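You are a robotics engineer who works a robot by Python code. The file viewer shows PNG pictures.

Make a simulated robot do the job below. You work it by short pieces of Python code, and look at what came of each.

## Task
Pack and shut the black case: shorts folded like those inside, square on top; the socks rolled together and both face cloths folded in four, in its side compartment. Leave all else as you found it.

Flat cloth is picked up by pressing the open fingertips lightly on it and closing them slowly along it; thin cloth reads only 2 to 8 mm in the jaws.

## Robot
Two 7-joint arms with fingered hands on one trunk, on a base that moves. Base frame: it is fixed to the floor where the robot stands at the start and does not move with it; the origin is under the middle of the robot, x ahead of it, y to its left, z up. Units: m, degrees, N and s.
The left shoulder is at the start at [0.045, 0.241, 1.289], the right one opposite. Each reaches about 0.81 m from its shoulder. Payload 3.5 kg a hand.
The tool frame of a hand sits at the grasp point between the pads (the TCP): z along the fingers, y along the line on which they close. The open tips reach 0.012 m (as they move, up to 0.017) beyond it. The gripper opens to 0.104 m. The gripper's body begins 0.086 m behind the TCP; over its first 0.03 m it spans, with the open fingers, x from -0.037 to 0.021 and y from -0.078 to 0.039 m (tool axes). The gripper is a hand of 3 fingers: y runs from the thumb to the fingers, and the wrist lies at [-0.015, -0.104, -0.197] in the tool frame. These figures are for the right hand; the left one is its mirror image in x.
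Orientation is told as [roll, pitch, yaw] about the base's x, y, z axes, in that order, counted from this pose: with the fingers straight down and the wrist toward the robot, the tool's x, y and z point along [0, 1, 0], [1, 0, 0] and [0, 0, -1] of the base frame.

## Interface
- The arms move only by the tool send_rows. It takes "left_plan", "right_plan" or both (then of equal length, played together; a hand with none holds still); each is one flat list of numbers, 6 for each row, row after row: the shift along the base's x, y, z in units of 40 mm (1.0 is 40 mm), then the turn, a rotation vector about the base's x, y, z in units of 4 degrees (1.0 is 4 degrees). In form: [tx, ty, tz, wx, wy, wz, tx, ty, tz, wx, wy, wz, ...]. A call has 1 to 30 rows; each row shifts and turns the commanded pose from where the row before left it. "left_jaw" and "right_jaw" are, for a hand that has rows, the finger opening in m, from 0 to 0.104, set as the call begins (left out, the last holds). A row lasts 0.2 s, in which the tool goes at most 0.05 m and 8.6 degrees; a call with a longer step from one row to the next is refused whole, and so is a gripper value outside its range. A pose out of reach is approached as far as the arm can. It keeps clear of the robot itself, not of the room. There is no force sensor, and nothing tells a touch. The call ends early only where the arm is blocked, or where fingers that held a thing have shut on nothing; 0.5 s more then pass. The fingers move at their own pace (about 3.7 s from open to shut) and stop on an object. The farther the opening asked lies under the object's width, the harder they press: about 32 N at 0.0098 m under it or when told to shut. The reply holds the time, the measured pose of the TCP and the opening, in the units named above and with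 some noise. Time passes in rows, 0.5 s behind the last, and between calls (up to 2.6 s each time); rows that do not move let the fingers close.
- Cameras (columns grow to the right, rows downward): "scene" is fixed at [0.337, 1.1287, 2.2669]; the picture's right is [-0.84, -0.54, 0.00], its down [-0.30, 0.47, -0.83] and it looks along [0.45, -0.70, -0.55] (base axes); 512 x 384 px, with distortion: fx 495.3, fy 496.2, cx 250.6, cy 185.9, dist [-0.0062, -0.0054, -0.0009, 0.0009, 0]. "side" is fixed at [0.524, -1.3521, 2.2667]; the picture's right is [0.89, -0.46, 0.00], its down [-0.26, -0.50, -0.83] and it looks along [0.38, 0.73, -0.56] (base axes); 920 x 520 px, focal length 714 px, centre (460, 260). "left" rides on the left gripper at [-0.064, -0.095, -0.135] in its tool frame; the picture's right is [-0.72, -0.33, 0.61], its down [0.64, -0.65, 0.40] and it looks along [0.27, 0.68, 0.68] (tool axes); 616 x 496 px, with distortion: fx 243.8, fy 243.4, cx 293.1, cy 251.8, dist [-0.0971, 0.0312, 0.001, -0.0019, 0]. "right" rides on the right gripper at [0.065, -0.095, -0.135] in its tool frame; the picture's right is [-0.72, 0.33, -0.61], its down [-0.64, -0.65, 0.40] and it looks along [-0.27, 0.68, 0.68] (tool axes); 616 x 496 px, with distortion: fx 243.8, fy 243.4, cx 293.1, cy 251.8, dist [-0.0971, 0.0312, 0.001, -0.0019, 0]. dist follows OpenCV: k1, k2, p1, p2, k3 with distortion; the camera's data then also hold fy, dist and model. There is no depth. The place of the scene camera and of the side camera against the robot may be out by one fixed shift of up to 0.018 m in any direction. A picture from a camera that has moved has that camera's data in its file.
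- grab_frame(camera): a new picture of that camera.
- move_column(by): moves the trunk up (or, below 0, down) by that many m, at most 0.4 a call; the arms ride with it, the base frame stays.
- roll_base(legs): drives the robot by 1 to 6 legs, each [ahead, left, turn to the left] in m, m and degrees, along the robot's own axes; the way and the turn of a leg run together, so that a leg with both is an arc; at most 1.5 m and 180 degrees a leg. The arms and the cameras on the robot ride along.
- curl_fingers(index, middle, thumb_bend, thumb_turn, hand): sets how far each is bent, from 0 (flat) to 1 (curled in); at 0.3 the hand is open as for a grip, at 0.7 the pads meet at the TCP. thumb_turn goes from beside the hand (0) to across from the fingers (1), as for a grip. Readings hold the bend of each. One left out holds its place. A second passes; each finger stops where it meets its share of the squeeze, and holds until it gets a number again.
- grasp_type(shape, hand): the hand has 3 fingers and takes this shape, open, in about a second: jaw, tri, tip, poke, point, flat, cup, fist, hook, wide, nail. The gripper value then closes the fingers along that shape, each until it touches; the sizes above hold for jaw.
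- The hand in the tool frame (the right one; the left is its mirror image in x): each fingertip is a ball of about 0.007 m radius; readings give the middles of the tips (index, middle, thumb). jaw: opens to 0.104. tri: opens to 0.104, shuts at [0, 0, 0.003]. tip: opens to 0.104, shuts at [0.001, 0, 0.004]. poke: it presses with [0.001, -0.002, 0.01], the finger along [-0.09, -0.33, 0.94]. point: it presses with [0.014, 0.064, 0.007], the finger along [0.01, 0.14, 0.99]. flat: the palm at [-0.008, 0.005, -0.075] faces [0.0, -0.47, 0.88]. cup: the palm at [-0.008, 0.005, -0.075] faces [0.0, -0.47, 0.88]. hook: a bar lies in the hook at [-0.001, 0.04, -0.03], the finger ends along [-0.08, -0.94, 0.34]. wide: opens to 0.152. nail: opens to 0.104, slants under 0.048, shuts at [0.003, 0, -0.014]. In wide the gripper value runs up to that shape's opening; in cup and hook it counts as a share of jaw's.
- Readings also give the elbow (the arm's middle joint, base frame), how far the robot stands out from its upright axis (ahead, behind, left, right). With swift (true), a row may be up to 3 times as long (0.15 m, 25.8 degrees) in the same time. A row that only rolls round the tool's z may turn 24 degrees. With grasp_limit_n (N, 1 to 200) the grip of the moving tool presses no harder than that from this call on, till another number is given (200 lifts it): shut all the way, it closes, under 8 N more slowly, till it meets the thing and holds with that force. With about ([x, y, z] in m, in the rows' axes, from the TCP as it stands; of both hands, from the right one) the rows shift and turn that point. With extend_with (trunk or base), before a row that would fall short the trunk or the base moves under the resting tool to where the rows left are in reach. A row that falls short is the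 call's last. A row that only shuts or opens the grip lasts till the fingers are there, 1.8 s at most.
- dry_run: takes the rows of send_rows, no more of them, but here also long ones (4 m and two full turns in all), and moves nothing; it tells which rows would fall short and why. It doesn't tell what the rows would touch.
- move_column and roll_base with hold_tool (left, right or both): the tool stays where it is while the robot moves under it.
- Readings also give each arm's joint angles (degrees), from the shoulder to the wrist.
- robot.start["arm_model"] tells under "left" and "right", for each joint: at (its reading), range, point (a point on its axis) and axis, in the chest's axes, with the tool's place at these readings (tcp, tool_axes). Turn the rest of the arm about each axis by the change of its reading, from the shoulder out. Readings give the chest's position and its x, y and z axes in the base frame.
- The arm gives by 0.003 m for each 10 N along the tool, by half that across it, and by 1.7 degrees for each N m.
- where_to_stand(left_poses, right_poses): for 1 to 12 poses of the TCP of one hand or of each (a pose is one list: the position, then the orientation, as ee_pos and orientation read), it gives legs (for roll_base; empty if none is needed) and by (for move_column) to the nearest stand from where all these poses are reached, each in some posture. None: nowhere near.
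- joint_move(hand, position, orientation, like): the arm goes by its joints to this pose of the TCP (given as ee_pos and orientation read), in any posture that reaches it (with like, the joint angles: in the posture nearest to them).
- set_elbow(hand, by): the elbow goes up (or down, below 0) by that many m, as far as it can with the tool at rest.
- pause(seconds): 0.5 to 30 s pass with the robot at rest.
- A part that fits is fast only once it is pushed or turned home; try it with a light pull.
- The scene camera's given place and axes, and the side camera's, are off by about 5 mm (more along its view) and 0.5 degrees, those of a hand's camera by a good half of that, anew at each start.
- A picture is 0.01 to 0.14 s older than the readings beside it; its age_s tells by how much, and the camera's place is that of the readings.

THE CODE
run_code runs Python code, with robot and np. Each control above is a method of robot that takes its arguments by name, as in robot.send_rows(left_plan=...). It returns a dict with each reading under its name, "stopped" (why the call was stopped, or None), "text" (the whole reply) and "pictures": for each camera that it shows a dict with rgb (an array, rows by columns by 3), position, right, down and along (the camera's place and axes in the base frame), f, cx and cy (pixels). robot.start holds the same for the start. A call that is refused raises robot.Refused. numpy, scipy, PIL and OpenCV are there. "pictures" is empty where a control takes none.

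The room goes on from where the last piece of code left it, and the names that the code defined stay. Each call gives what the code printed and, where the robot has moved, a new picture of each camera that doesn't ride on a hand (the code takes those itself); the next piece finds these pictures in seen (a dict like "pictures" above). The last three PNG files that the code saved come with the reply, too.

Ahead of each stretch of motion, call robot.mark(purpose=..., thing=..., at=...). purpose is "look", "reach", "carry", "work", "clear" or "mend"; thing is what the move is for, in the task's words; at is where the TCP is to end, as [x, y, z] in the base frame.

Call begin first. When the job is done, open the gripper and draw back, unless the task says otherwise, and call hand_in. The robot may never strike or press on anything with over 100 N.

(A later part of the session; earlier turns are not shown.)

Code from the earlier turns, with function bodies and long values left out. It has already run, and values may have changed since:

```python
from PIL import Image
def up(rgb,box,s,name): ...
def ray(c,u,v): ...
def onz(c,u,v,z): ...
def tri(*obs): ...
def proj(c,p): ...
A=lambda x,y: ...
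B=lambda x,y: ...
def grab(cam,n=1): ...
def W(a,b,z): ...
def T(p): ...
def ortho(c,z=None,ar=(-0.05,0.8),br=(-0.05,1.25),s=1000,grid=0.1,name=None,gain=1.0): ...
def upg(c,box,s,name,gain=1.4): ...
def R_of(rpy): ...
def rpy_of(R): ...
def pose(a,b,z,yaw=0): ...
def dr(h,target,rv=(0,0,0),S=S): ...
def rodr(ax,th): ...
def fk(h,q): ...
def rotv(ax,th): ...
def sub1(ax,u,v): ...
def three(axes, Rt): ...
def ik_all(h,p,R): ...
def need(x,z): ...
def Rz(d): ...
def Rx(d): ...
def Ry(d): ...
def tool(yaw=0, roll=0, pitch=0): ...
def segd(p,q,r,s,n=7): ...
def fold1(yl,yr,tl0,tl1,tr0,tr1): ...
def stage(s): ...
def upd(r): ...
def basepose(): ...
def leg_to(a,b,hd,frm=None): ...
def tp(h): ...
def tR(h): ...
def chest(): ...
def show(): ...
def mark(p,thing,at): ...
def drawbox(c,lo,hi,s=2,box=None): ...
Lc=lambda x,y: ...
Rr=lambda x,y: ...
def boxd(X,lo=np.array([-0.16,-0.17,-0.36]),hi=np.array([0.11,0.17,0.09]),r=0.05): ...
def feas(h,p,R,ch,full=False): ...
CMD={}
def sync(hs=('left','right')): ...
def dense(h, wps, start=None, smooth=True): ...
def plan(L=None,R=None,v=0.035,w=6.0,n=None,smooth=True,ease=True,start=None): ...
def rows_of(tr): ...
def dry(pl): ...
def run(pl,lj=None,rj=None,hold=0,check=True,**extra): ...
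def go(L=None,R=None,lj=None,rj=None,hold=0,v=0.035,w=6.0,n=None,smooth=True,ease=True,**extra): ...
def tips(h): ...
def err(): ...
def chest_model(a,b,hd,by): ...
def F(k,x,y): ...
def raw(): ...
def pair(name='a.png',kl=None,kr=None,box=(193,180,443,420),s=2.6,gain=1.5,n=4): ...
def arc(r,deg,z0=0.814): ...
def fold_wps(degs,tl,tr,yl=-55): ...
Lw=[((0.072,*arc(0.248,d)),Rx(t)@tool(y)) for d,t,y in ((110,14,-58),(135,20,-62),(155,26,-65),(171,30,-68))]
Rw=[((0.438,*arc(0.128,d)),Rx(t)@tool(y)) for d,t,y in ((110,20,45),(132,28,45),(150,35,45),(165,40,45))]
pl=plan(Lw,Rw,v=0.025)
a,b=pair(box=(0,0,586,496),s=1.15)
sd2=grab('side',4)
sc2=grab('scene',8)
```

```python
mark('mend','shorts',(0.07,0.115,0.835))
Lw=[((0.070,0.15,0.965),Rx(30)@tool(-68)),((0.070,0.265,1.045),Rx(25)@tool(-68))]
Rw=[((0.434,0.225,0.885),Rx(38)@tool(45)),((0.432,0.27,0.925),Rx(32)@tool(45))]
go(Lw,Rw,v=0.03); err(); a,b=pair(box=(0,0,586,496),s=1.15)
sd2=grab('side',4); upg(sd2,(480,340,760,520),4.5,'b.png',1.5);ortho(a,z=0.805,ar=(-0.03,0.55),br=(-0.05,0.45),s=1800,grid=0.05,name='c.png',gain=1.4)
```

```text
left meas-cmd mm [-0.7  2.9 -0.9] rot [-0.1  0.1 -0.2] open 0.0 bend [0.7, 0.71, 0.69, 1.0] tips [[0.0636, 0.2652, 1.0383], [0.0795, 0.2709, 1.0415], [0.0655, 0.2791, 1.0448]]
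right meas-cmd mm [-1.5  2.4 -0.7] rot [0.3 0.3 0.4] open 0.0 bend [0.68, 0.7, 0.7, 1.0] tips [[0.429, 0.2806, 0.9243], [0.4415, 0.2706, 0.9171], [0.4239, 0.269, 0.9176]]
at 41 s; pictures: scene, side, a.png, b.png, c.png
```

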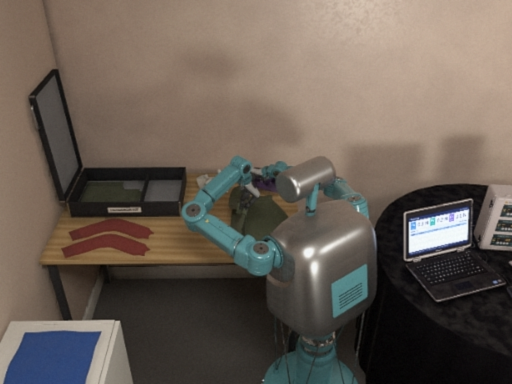

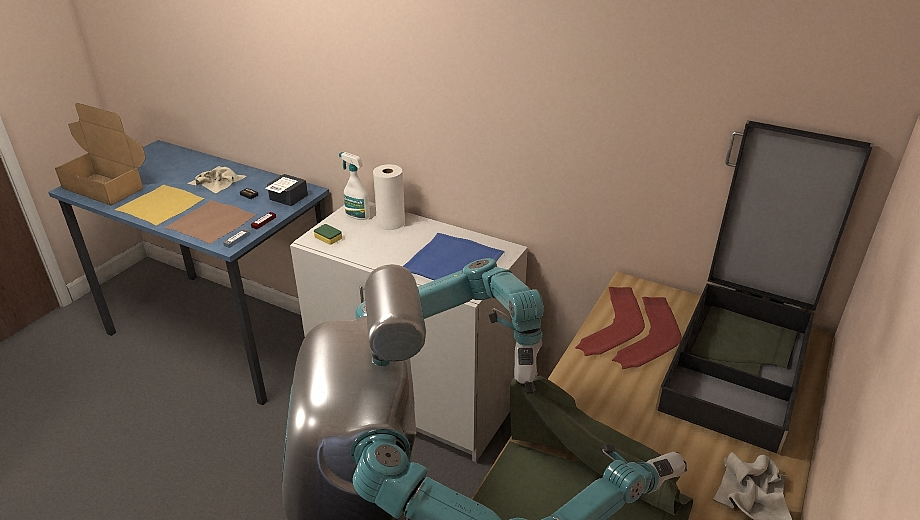

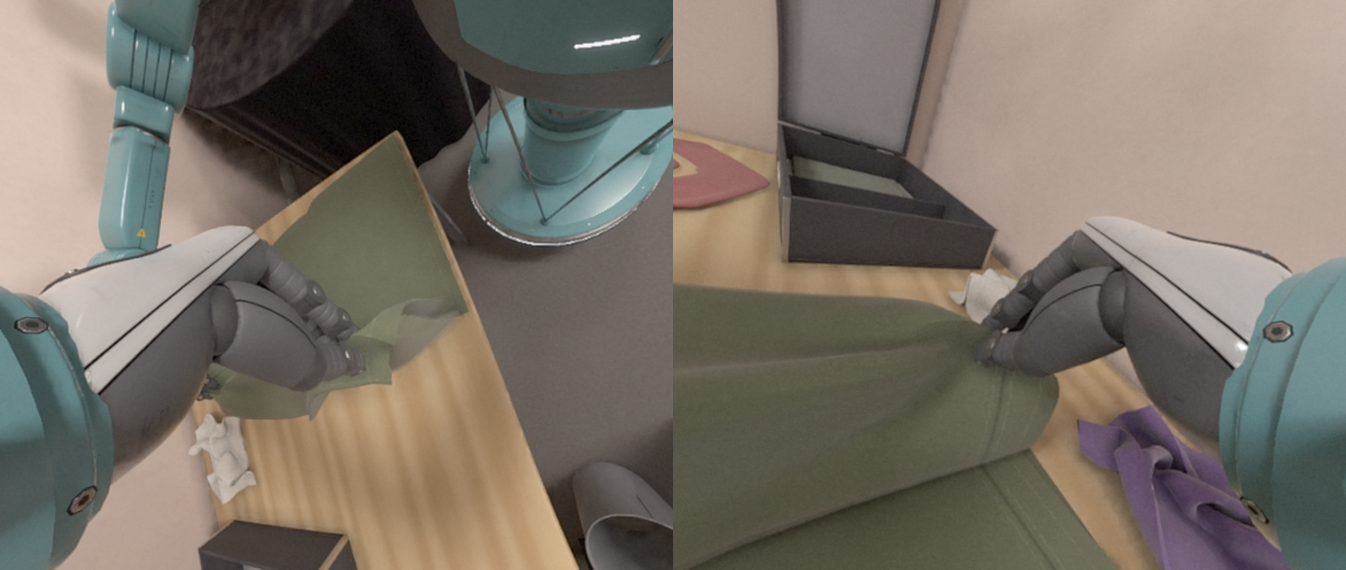

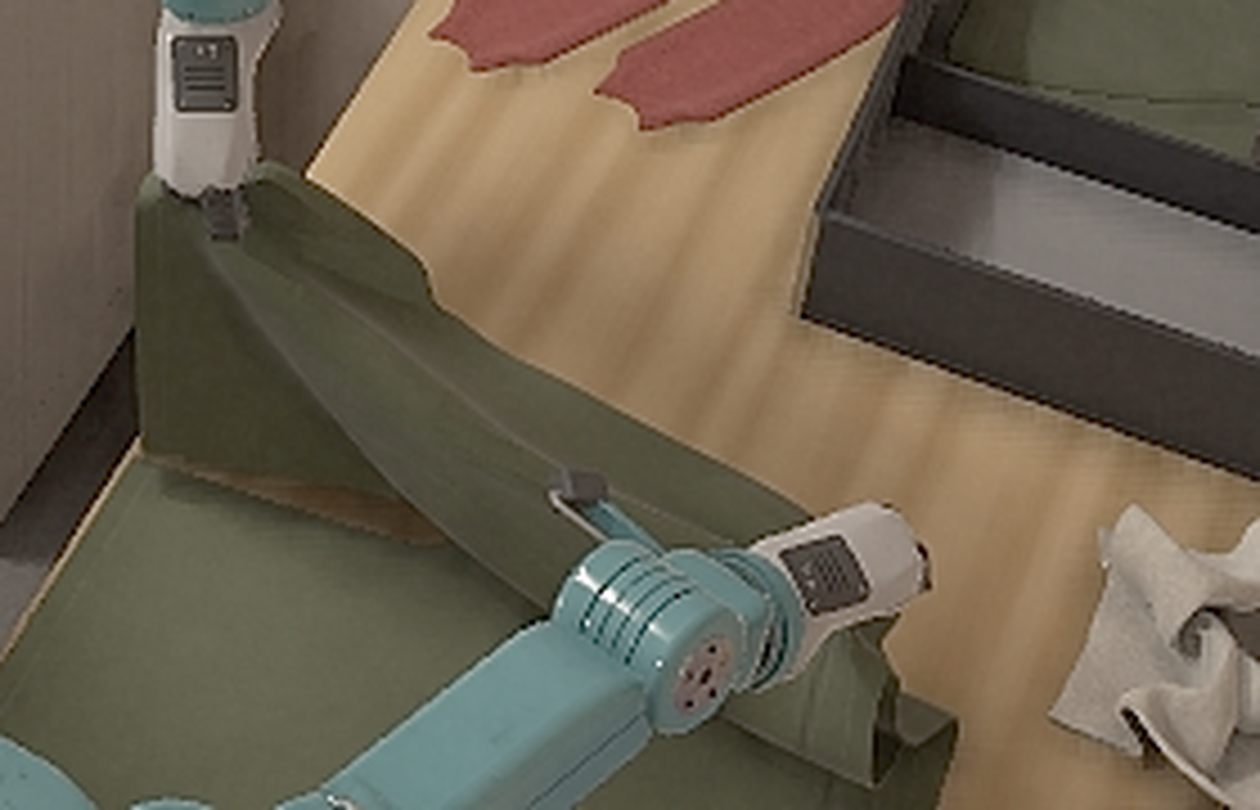

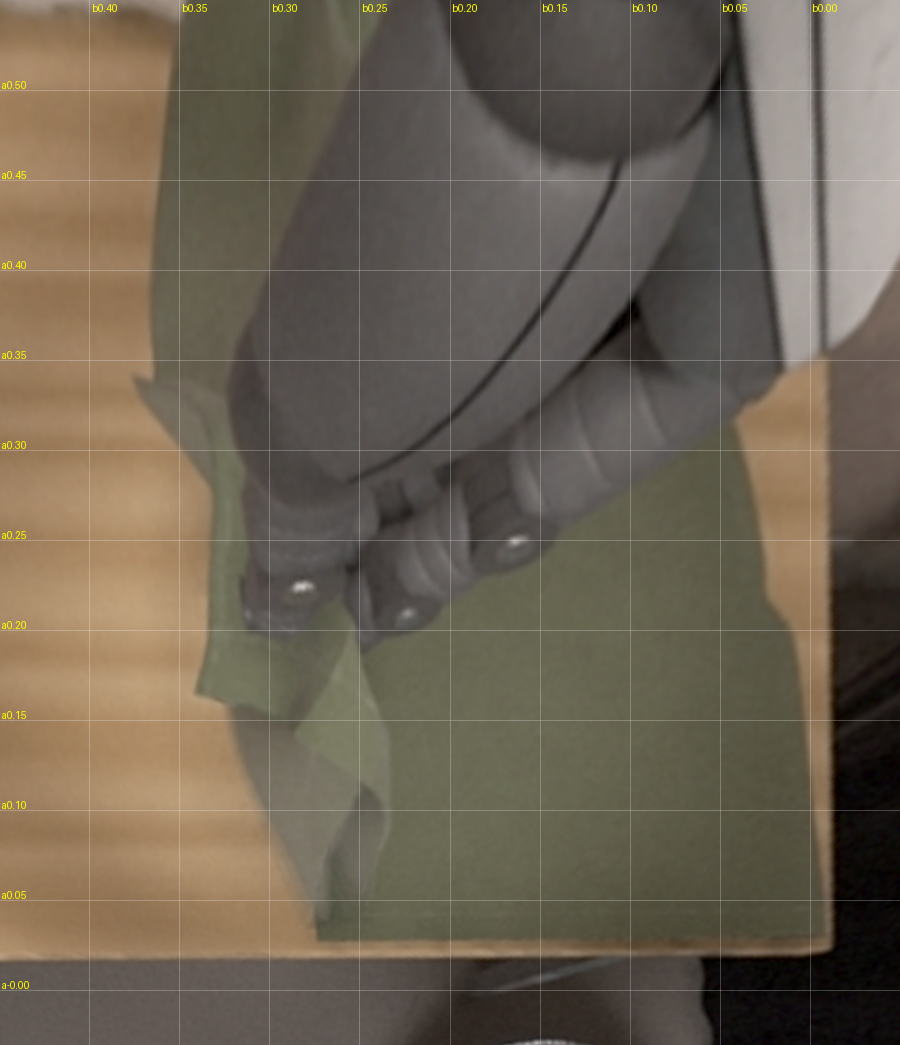

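```python
Lw=[((0.070,0.252,1.005),Rx(28)@tool(-68)),((0.070,0.205,0.94),Rx(33)@tool(-68)),((0.070,0.155,0.882),Rx(38)@tool(-68)),((0.070,0.113,0.836),Rx(42)@tool(-68))]
Rw=[((0.434,0.258,0.91),Rx(35)@tool(45)),((0.436,0.235,0.885),Rx(40)@tool(45)),((0.437,0.212,0.86),Rx(45)@tool(45)),((0.438,0.193,0.838),Rx(48)@tool(45))]
go(Lw,Rw,v=0.022); err(); a,b=pair(box=(0,0,586,496),s=1.15)
sd2=grab('side',4); upg(sd2,(480,340,760,520),4.5,'b.png',1.5);ortho(a,z=0.808,ar=(-0.03,0.55),br=(-0.05,0.45),s=1800,grid=0.05,name='c.png',gain=1.4); show()
```

```text
left meas-cmd mm [-0.5  2.4 -0.9] rot [-0.3  0.2 -0.3] open 0.0 bend [0.7, 0.71, 0.69, 1.0] tips [[0.0638, 0.1145, 0.8288], [0.0798, 0.119, 0.8335], [0.0657, 0.126, 0.839]]
right meas-cmd mm [-0.6  3.  -0.2] rot [0.3 0.1 0.2] open 0.0 bend [0.68, 0.7, 0.7, 1.0] tips [[0.4371, 0.2048, 0.8412], [0.4484, 0.1963, 0.8304], [0.4308, 0.1946, 0.8304]]
t 45.0 base [-0.268 -0.038 35.908] chest [-0.2107  0.0036  1.1213] pitch 11.8 travel [-0.216, 0.538]
left [0.0695 0.1154 0.8351] rpy [ 18.2  38.2 -62. ] open 0.0 bend [0.7, 0.71, 0.69, 1.0] q [90.0, -8.3, -93.6, 100.9, 63.9, -93.0, 0.1] elbow [-0.0599  0.3198  1.055 ]
right [0.4374 0.196  0.8378] rpy [ 38.5 -31.8  33.8] open 0.0 bend [0.68, 0.7, 0.7, 1.0] q [82.1, 45.7, -99.7, 69.8, -103.5, -14.8, -139.8] elbow [ 0.2351 -0.2128  1.035 ]
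at 45 s; pictures: scene, side, a.png, b.png, c.png
```

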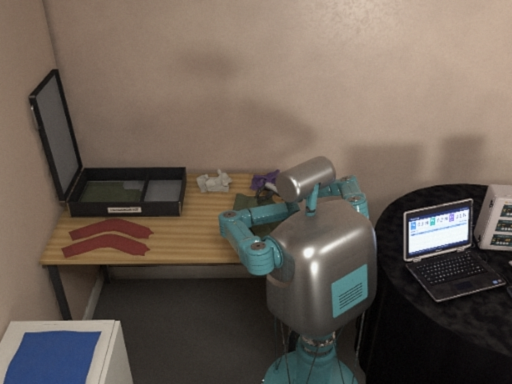

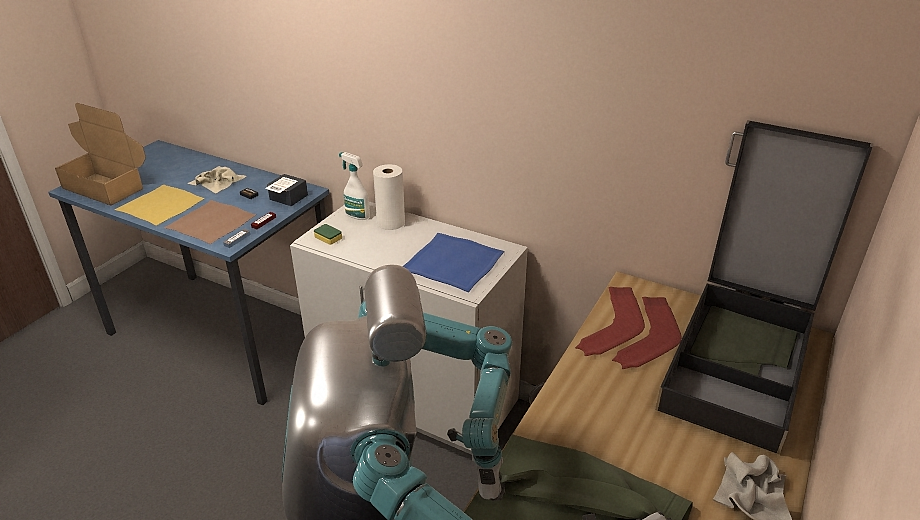

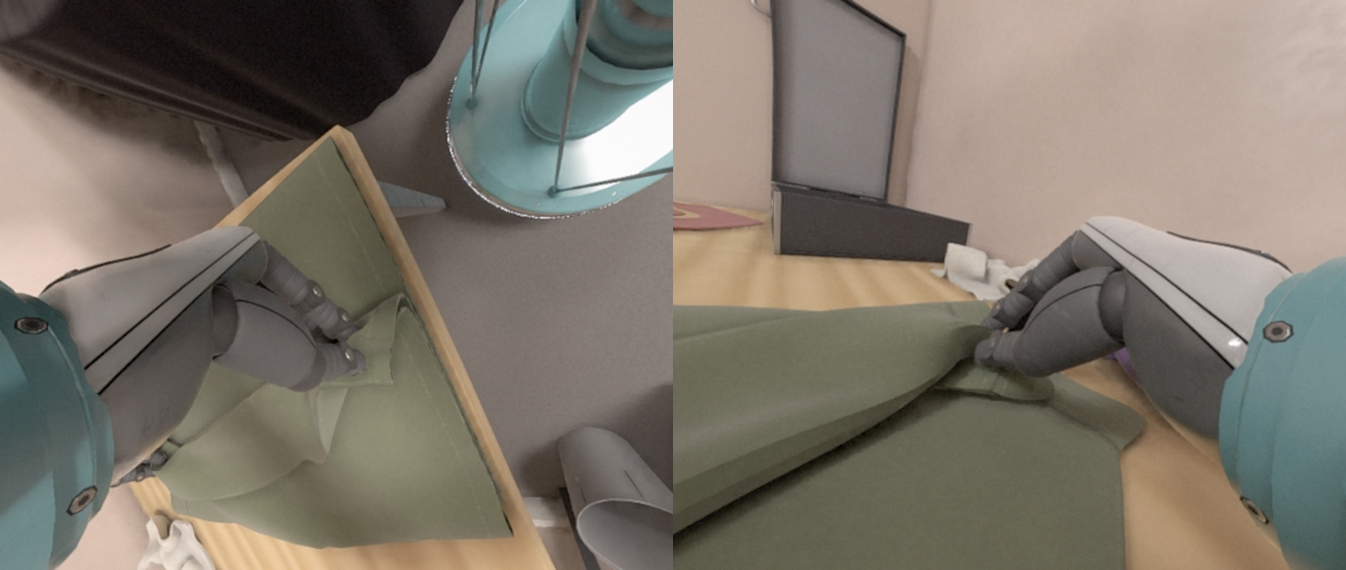

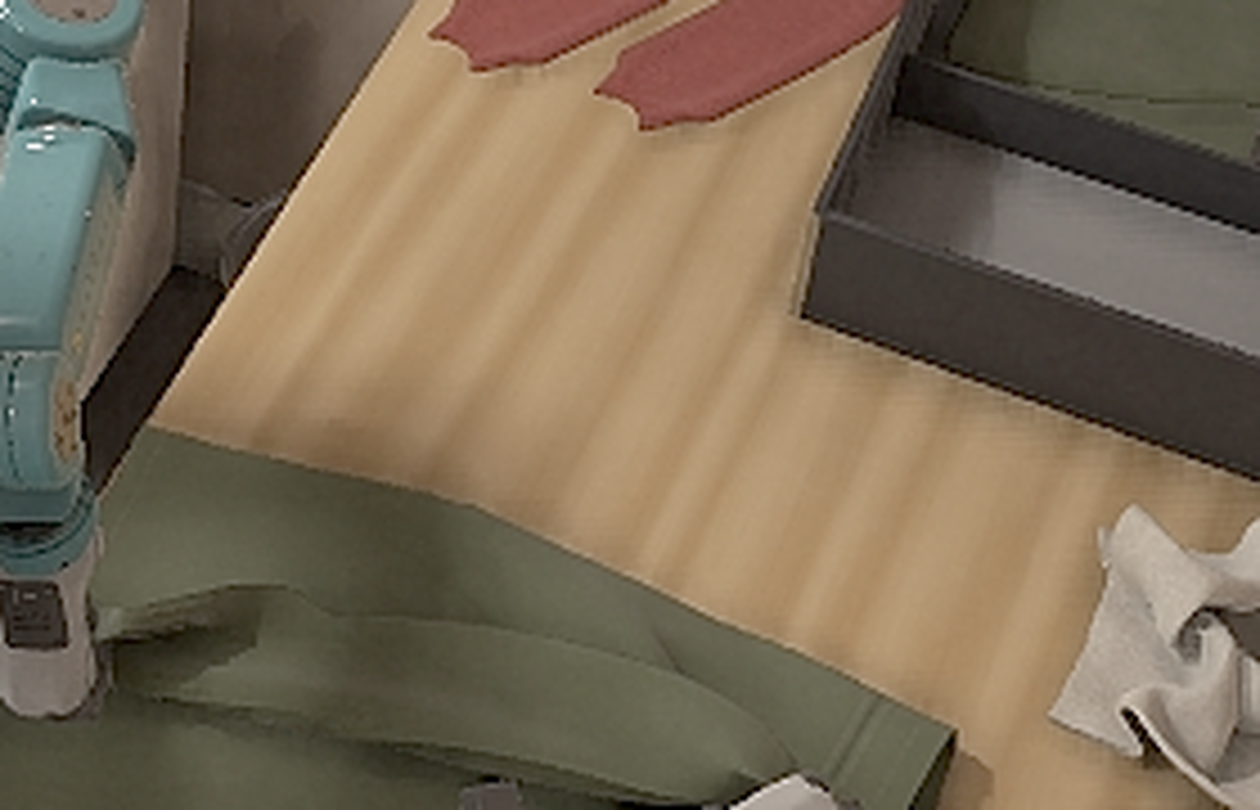

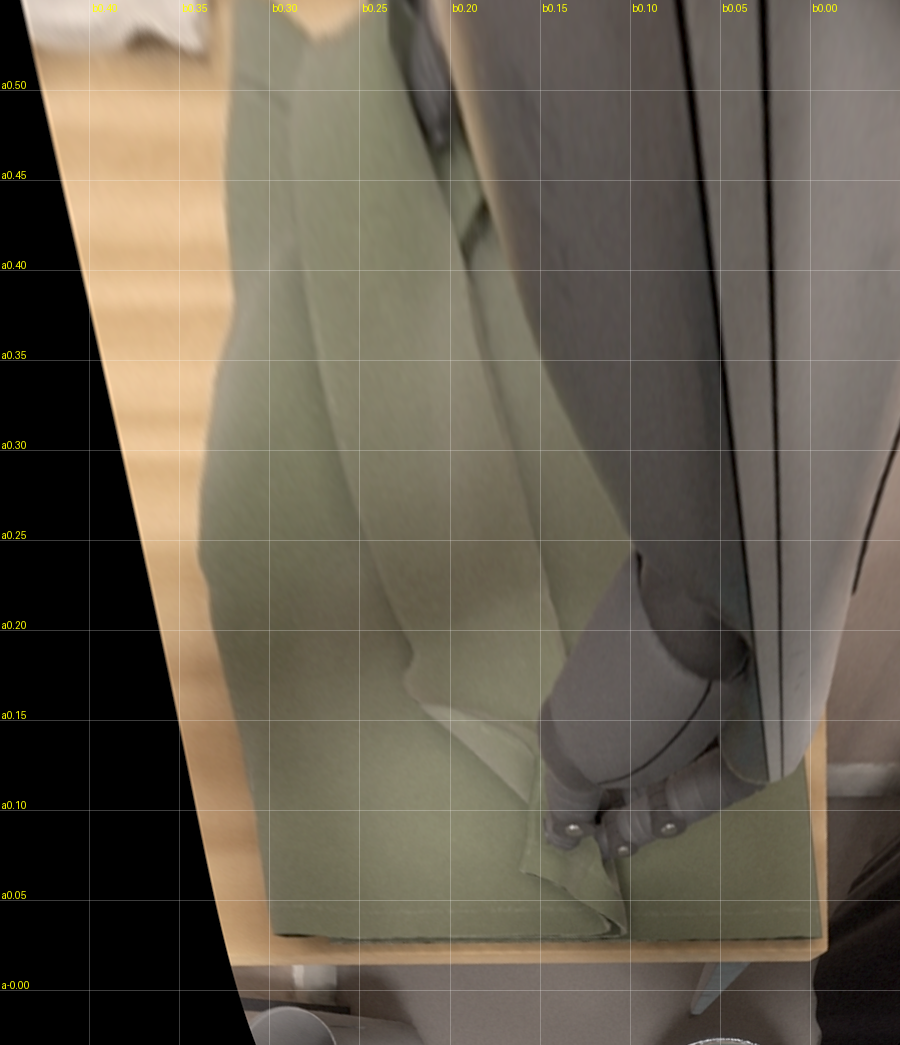

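```python
mark('work','shorts',(0.07,0.09,0.833))
go([((0.069,0.090,0.833),None)],[((0.438,0.185,0.836),None)],v=0.012)
mark('clear','shorts',(0.07,0.08,0.84))
go([((0.069,0.085,0.843),None)],[((0.438,0.182,0.852),None)],n=6,ease=False,lj=0.04,rj=0.04,hold=1)
err(); a,b=pair(box=(0,0,586,496),s=1.15)
sd2=grab('side',4); upg(sd2,(480,340,760,520),4.5,'b.png',1.5);ortho(a,z=0.808,ar=(-0.03,0.55),br=(-0.05,0.45),s=1800,grid=0.05,name='c.png',gain=1.4)
```

```text
left meas-cmd mm [ 0.2  1.9 -1. ] rot [-0.3  0.2 -0.3] open 0.0413 bend [0.55, 0.54, 0.54, 1.0] tips [[0.074, 0.0698, 0.8213], [0.0893, 0.0734, 0.8255], [0.0581, 0.1082, 0.857]]
right meas-cmd mm [-0.9  2.7 -0.4] rot [0.3 0.1 0.3] open 0.0409 bend [0.55, 0.54, 0.54, 1.0] tips [[0.4512, 0.2039, 0.8668], [0.4639, 0.1958, 0.8575], [0.4174, 0.1742, 0.8343]]
at 48 s; pictures: scene, side, a.png, b.png, c.png
```

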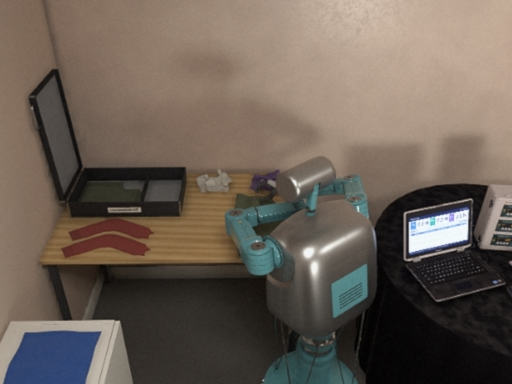

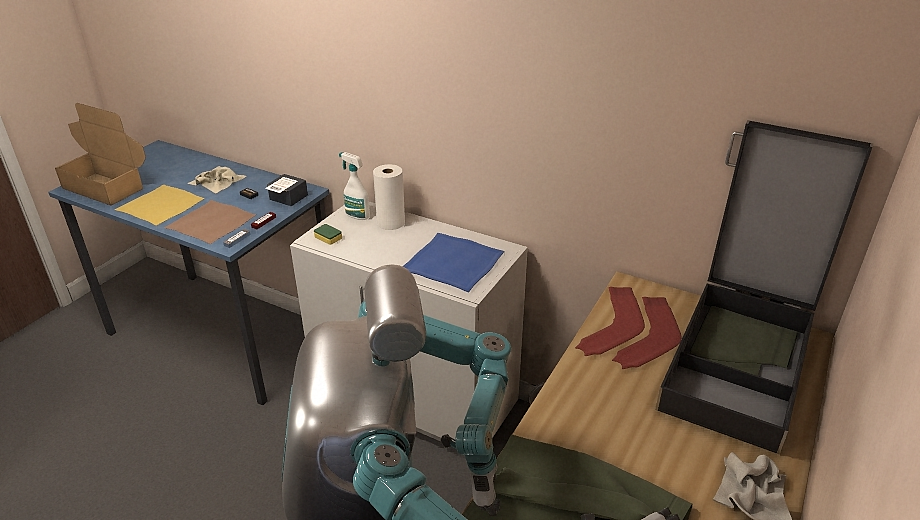

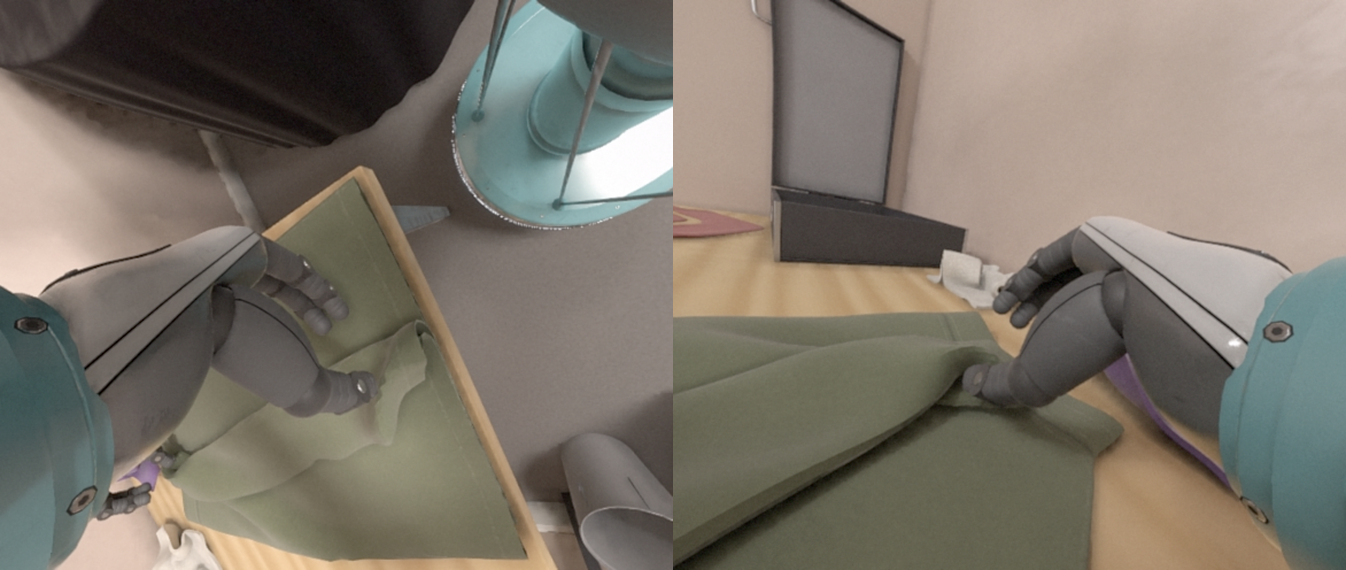

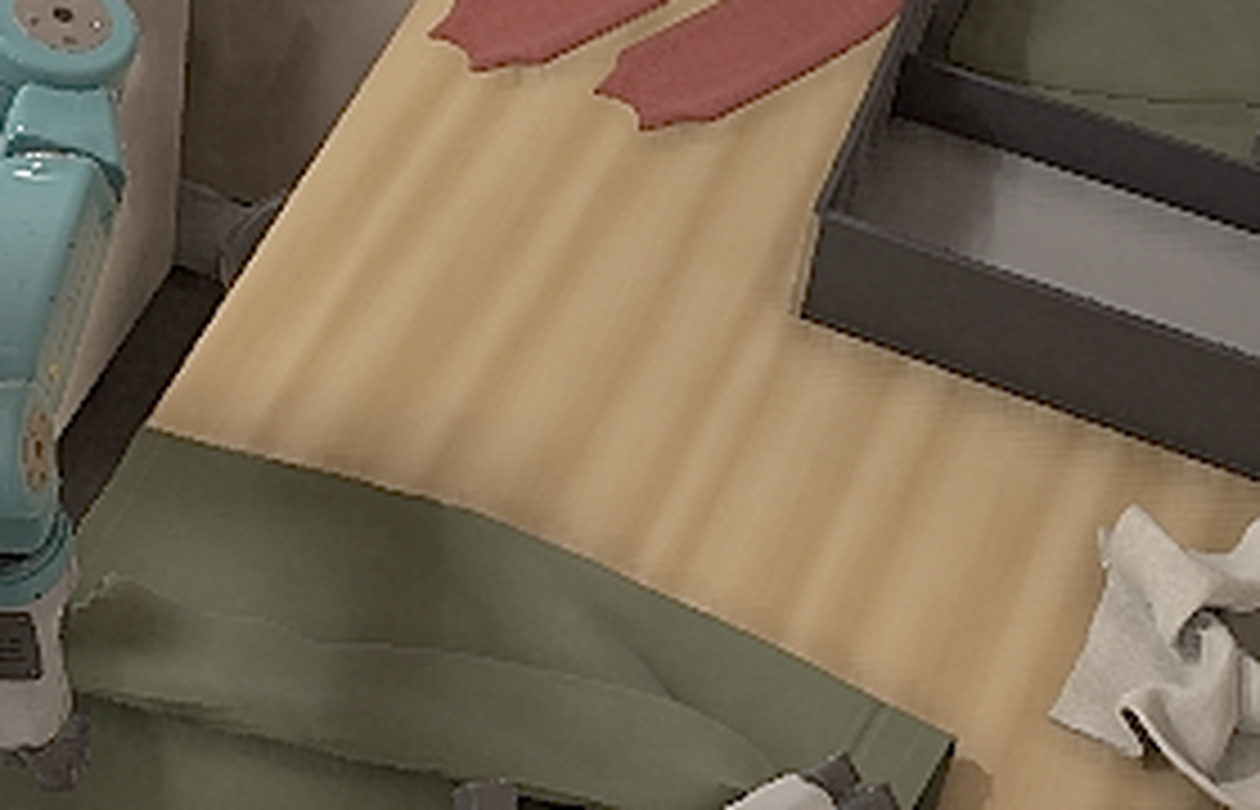

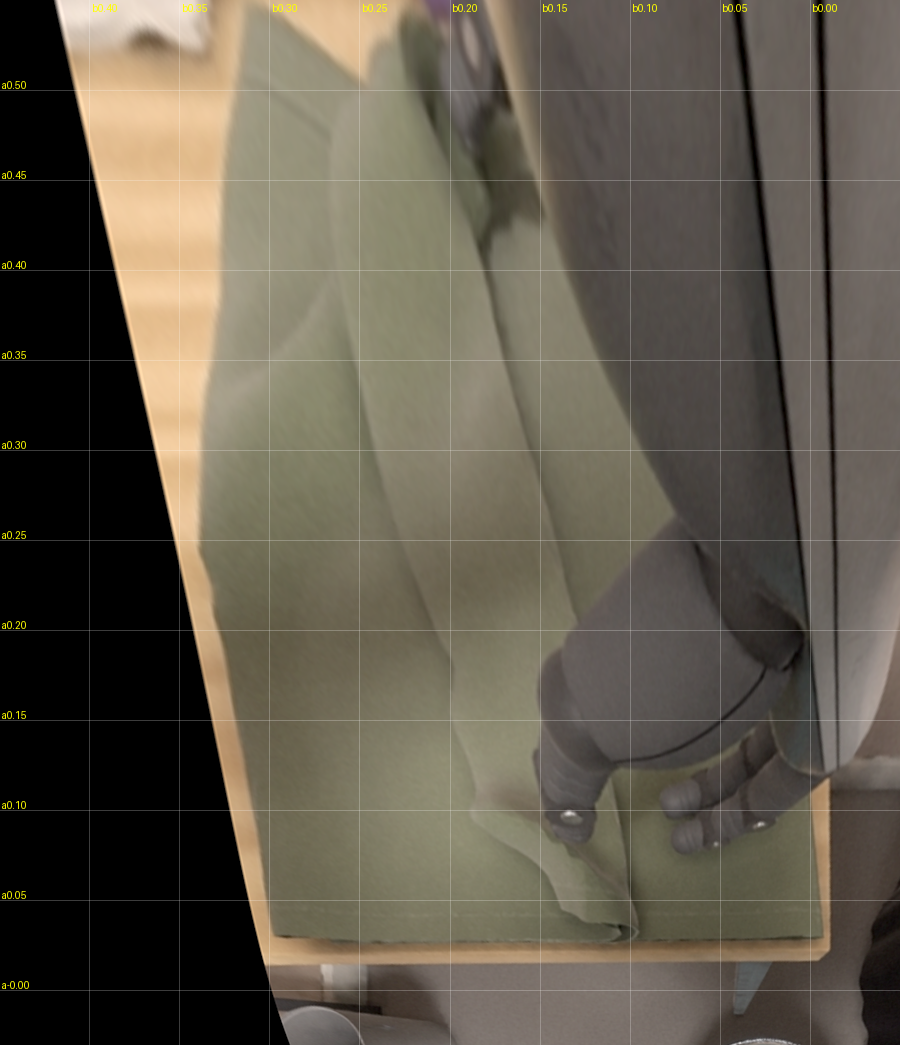

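```python
mark('mend','shorts',(0.125,0.215,0.86))
Lw=[((0.075,0.095,0.885),Rx(28)@tool(-55)),((0.125,0.215,0.87),tool(8,0,-1))]
Rw=[((0.43,0.19,0.895),Rx(35)@tool(38)),((0.365,0.28,0.87),tool(16,0,-1))]
pl=plan(Lw,Rw); print(len(pl['left'][0]),dry(pl))
st={h:(pl[h][0][-1],pl[h][1][-1].as_matrix()) for h in pl}
run(pl,lj=0.09,rj=0.09); show(); a,b=pair(box=(0,0,586,496),s=1.15)
def ortho2(cs,name,z=0.808,ar=(-0.03,0.55),br=(-0.05,0.40),s=1500,gain=1.4,grid=0.05):
    ims=[ortho(c,z=z if np.isscalar(z) else z[i],ar=ar,br=br,s=s,grid=grid,gain=gain) for i,c in enumerate(cs)]
    im=Image.new('RGB',(sum(i.width for i in ims),ims[0].height)); x=0
    for i in ims: im.paste(i,(x,0)); x+=i.width
    im.save(name)
ortho2([a,b],'b.png')
print(dry(plan([((0.125,0.215,0.818),None),((0.16,0.02,0.818),None)],[((0.365,0.28,0.818),None),((0.405,0.08,0.818),None)])))
```

```text
19 every row is in reach
t 52.6 base [-0.268 -0.038 35.908] chest [-0.2109  0.0035  1.1215] pitch 11.8 travel [-0.216, 0.538]
left [0.1253 0.2174 0.8693] rpy [-0.2 -1.3  7.9] open 0.0891 bend [0.36, 0.36, 0.36, 0.98] q [78.1, 19.5, -76.6, 116.4, 37.9, -85.7, 61.2] elbow [-0.1585  0.4288  1.005 ]
right [0.3644 0.2824 0.87  ] rpy [ 0.4 -1.2 16.1] open 0.0898 bend [0.36, 0.35, 0.36, 0.98] q [93.4, 12.8, -85.2, 61.9, -134.9, 75.5, -106.2] elbow [ 0.21   -0.0381  1.076 ]
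every row is in reach
at 53 s; pictures: scene, side, a.png, b.png
```

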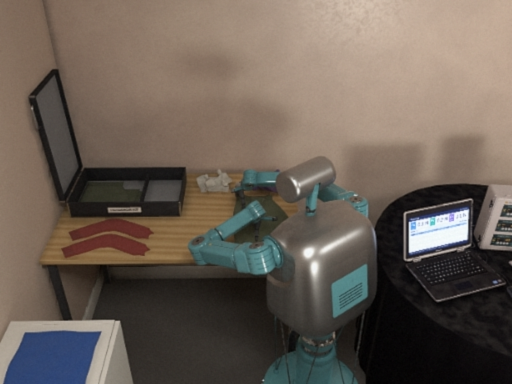

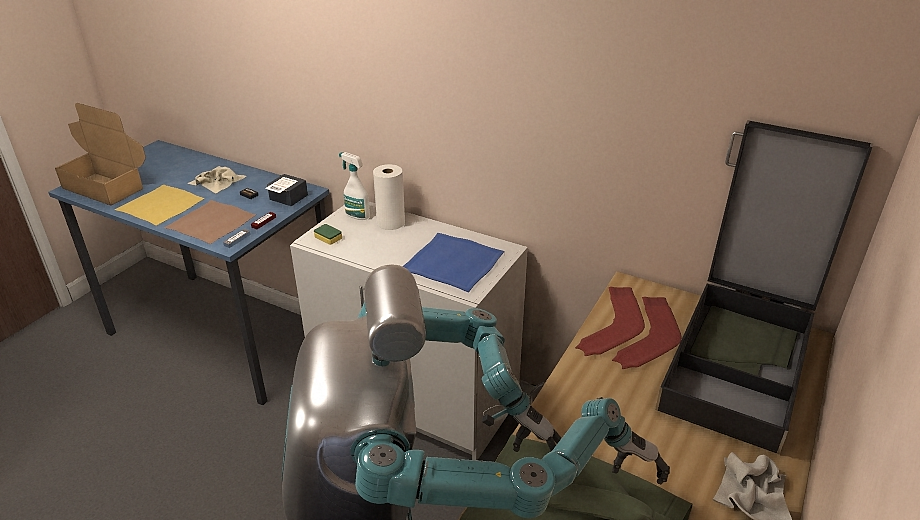

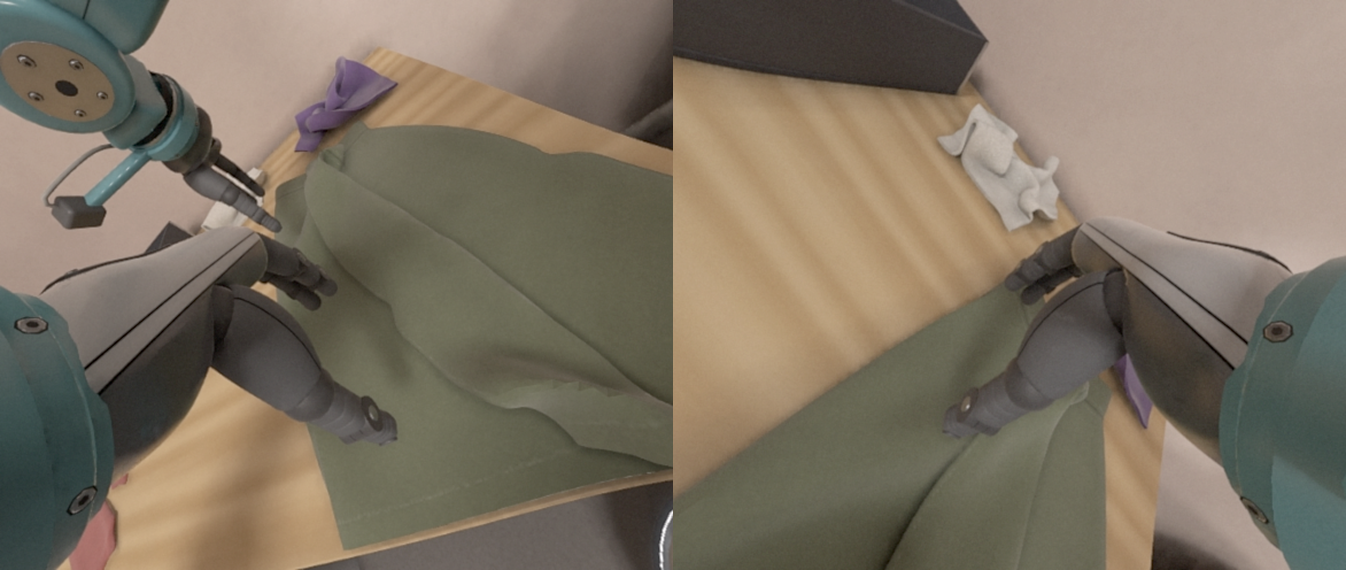

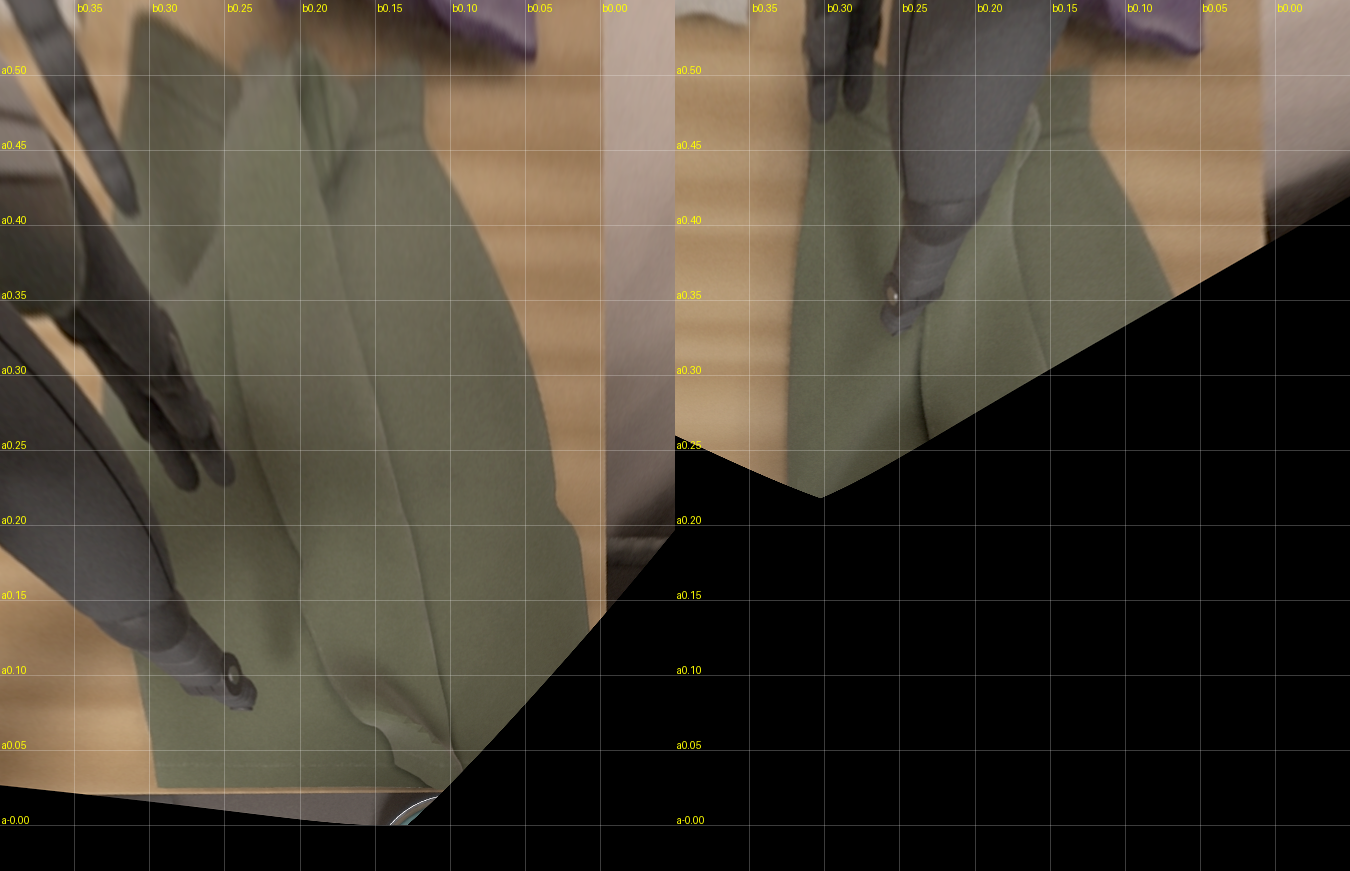

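```python
def ez(h): return (tp(h)-CMD[h][0])[2]*1000
def touch(hs,step=0.0015,thr=0.7,nmax=10,base=None):
    base=base or {h:ez(h) for h in hs}; done={h:False for h in hs}
    for i in range(nmax):
        kw={('L' if h=='left' else 'R'):[(CMD[h][0]-[0,0,step],None)] for h in hs if not done[h]}
        if not kw: break
        go(**kw,n=1,check=False)
        for h in hs:
            if not done[h]:
                print(' ',h,'cmd',round(CMD[h][0][2],4),'give',round(ez(h)-base[h],1),'lowtip',tips(h)[:,2].round(4))
                if ez(h)-base[h]>thr: done[h]=True
go([((0.125,0.215,0.832),None),((0.125,0.215,0.821),None)],[((0.365,0.272,0.832),tool(10,0,-1)),((0.365,0.272,0.821),None)],v=[0.02,0.006]); err()
touch(['left','right'],thr=0.4); err(); a,b=pair(box=(100,100,586,496),s=1.35)
```

```text
left meas-cmd mm [ 0.3  2.5 -0.7] rot [-0.2 -0.3 -0.2] open 0.0891 bend [0.36, 0.36, 0.36, 0.98] tips [[0.1775, 0.2185, 0.8173], [0.1754, 0.2356, 0.8175], [0.0734, 0.2108, 0.8165]]
right meas-cmd mm [-0.9  2.3 -0. ] rot [ 0.4 -0.1  0.2] open 0.0898 bend [0.36, 0.35, 0.36, 0.98] tips [[0.4146, 0.2896, 0.818], [0.4175, 0.2727, 0.8176], [0.3117, 0.2645, 0.8168]]
  left cmd 0.8195 give 0.4 lowtip [0.8162 0.8164 0.8154]
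  right cmd 0.8195 give 0.3 lowtip [0.8168 0.8164 0.8156]
  left cmd 0.818 give 0.1 lowtip [0.8144 0.8146 0.8136]
  right cmd 0.818 give 0.5 lowtip [0.8155 0.8151 0.8143]
  left cmd 0.8165 give 0.4 lowtip [0.8132 0.8134 0.8124]
  left cmd 0.815 give 0.9 lowtip [0.8122 0.8124 0.8114]
left meas-cmd mm [0.3 2.4 0.2] rot [-0.2 -0.3 -0.2] open 0.0891 bend [0.36, 0.35, 0.36, 0.98] tips [[0.1776, 0.2184, 0.8122], [0.1754, 0.2354, 0.8124], [0.0734, 0.2107, 0.8114]]
right meas-cmd mm [-0.9  2.1  0.4] rot [ 0.5 -0.1  0.3] open 0.0898 bend [0.36, 0.35, 0.36, 0.98] tips [[0.4146, 0.2895, 0.8154], [0.4174, 0.2726, 0.815], [0.3117, 0.2642, 0.8142]]
at 56 s; pictures: scene, side, a.png
```

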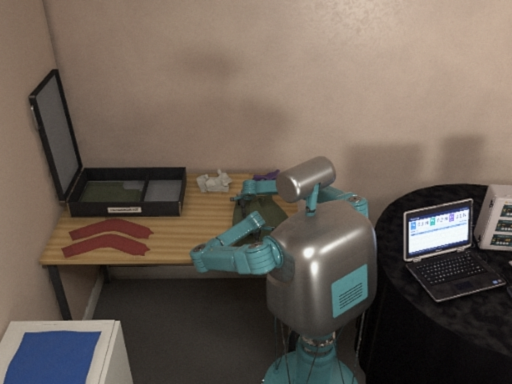

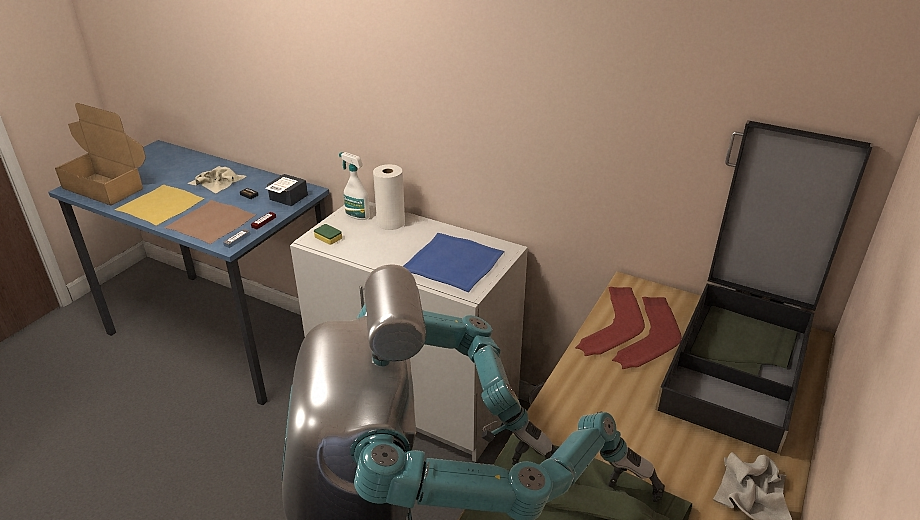

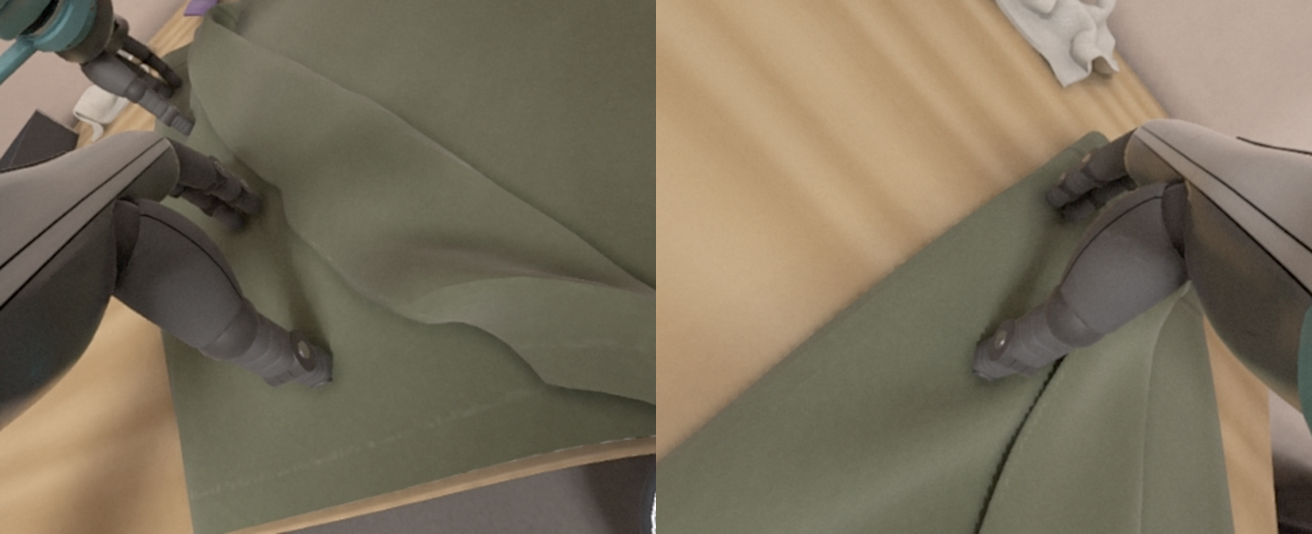

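```python
mark('mend','shorts',(0.155,0.02,0.818))
go([((0.127,0.205,0.8168),None),((0.135,0.135,0.817),None)],[((0.367,0.262,0.8178),None),((0.378,0.19,0.818),None)],v=0.012)
err(); a,b=pair(box=(100,100,586,496),s=1.35); ortho2([a,b],'b.png')
sd2=grab('side',4); upg(sd2,(480,340,760,520),4.5,'c.png',1.5)
```

```text
left meas-cmd mm [-0.4  2.1 -0.8] rot [-0.2 -0.2 -0.2] open 0.0907 bend [0.36, 0.35, 0.34, 0.98] tips [[0.1868, 0.1381, 0.8131], [0.1847, 0.1551, 0.8134], [0.0827, 0.1303, 0.8125]]
right meas-cmd mm [-0.6  2.3 -0.4] rot [ 0.5 -0.   0.2] open 0.0898 bend [0.36, 0.35, 0.36, 0.98] tips [[0.4279, 0.2076, 0.8146], [0.4307, 0.1906, 0.8141], [0.3254, 0.1831, 0.8137]]
at 58 s; pictures: scene, side, a.png, b.png, c.png
```

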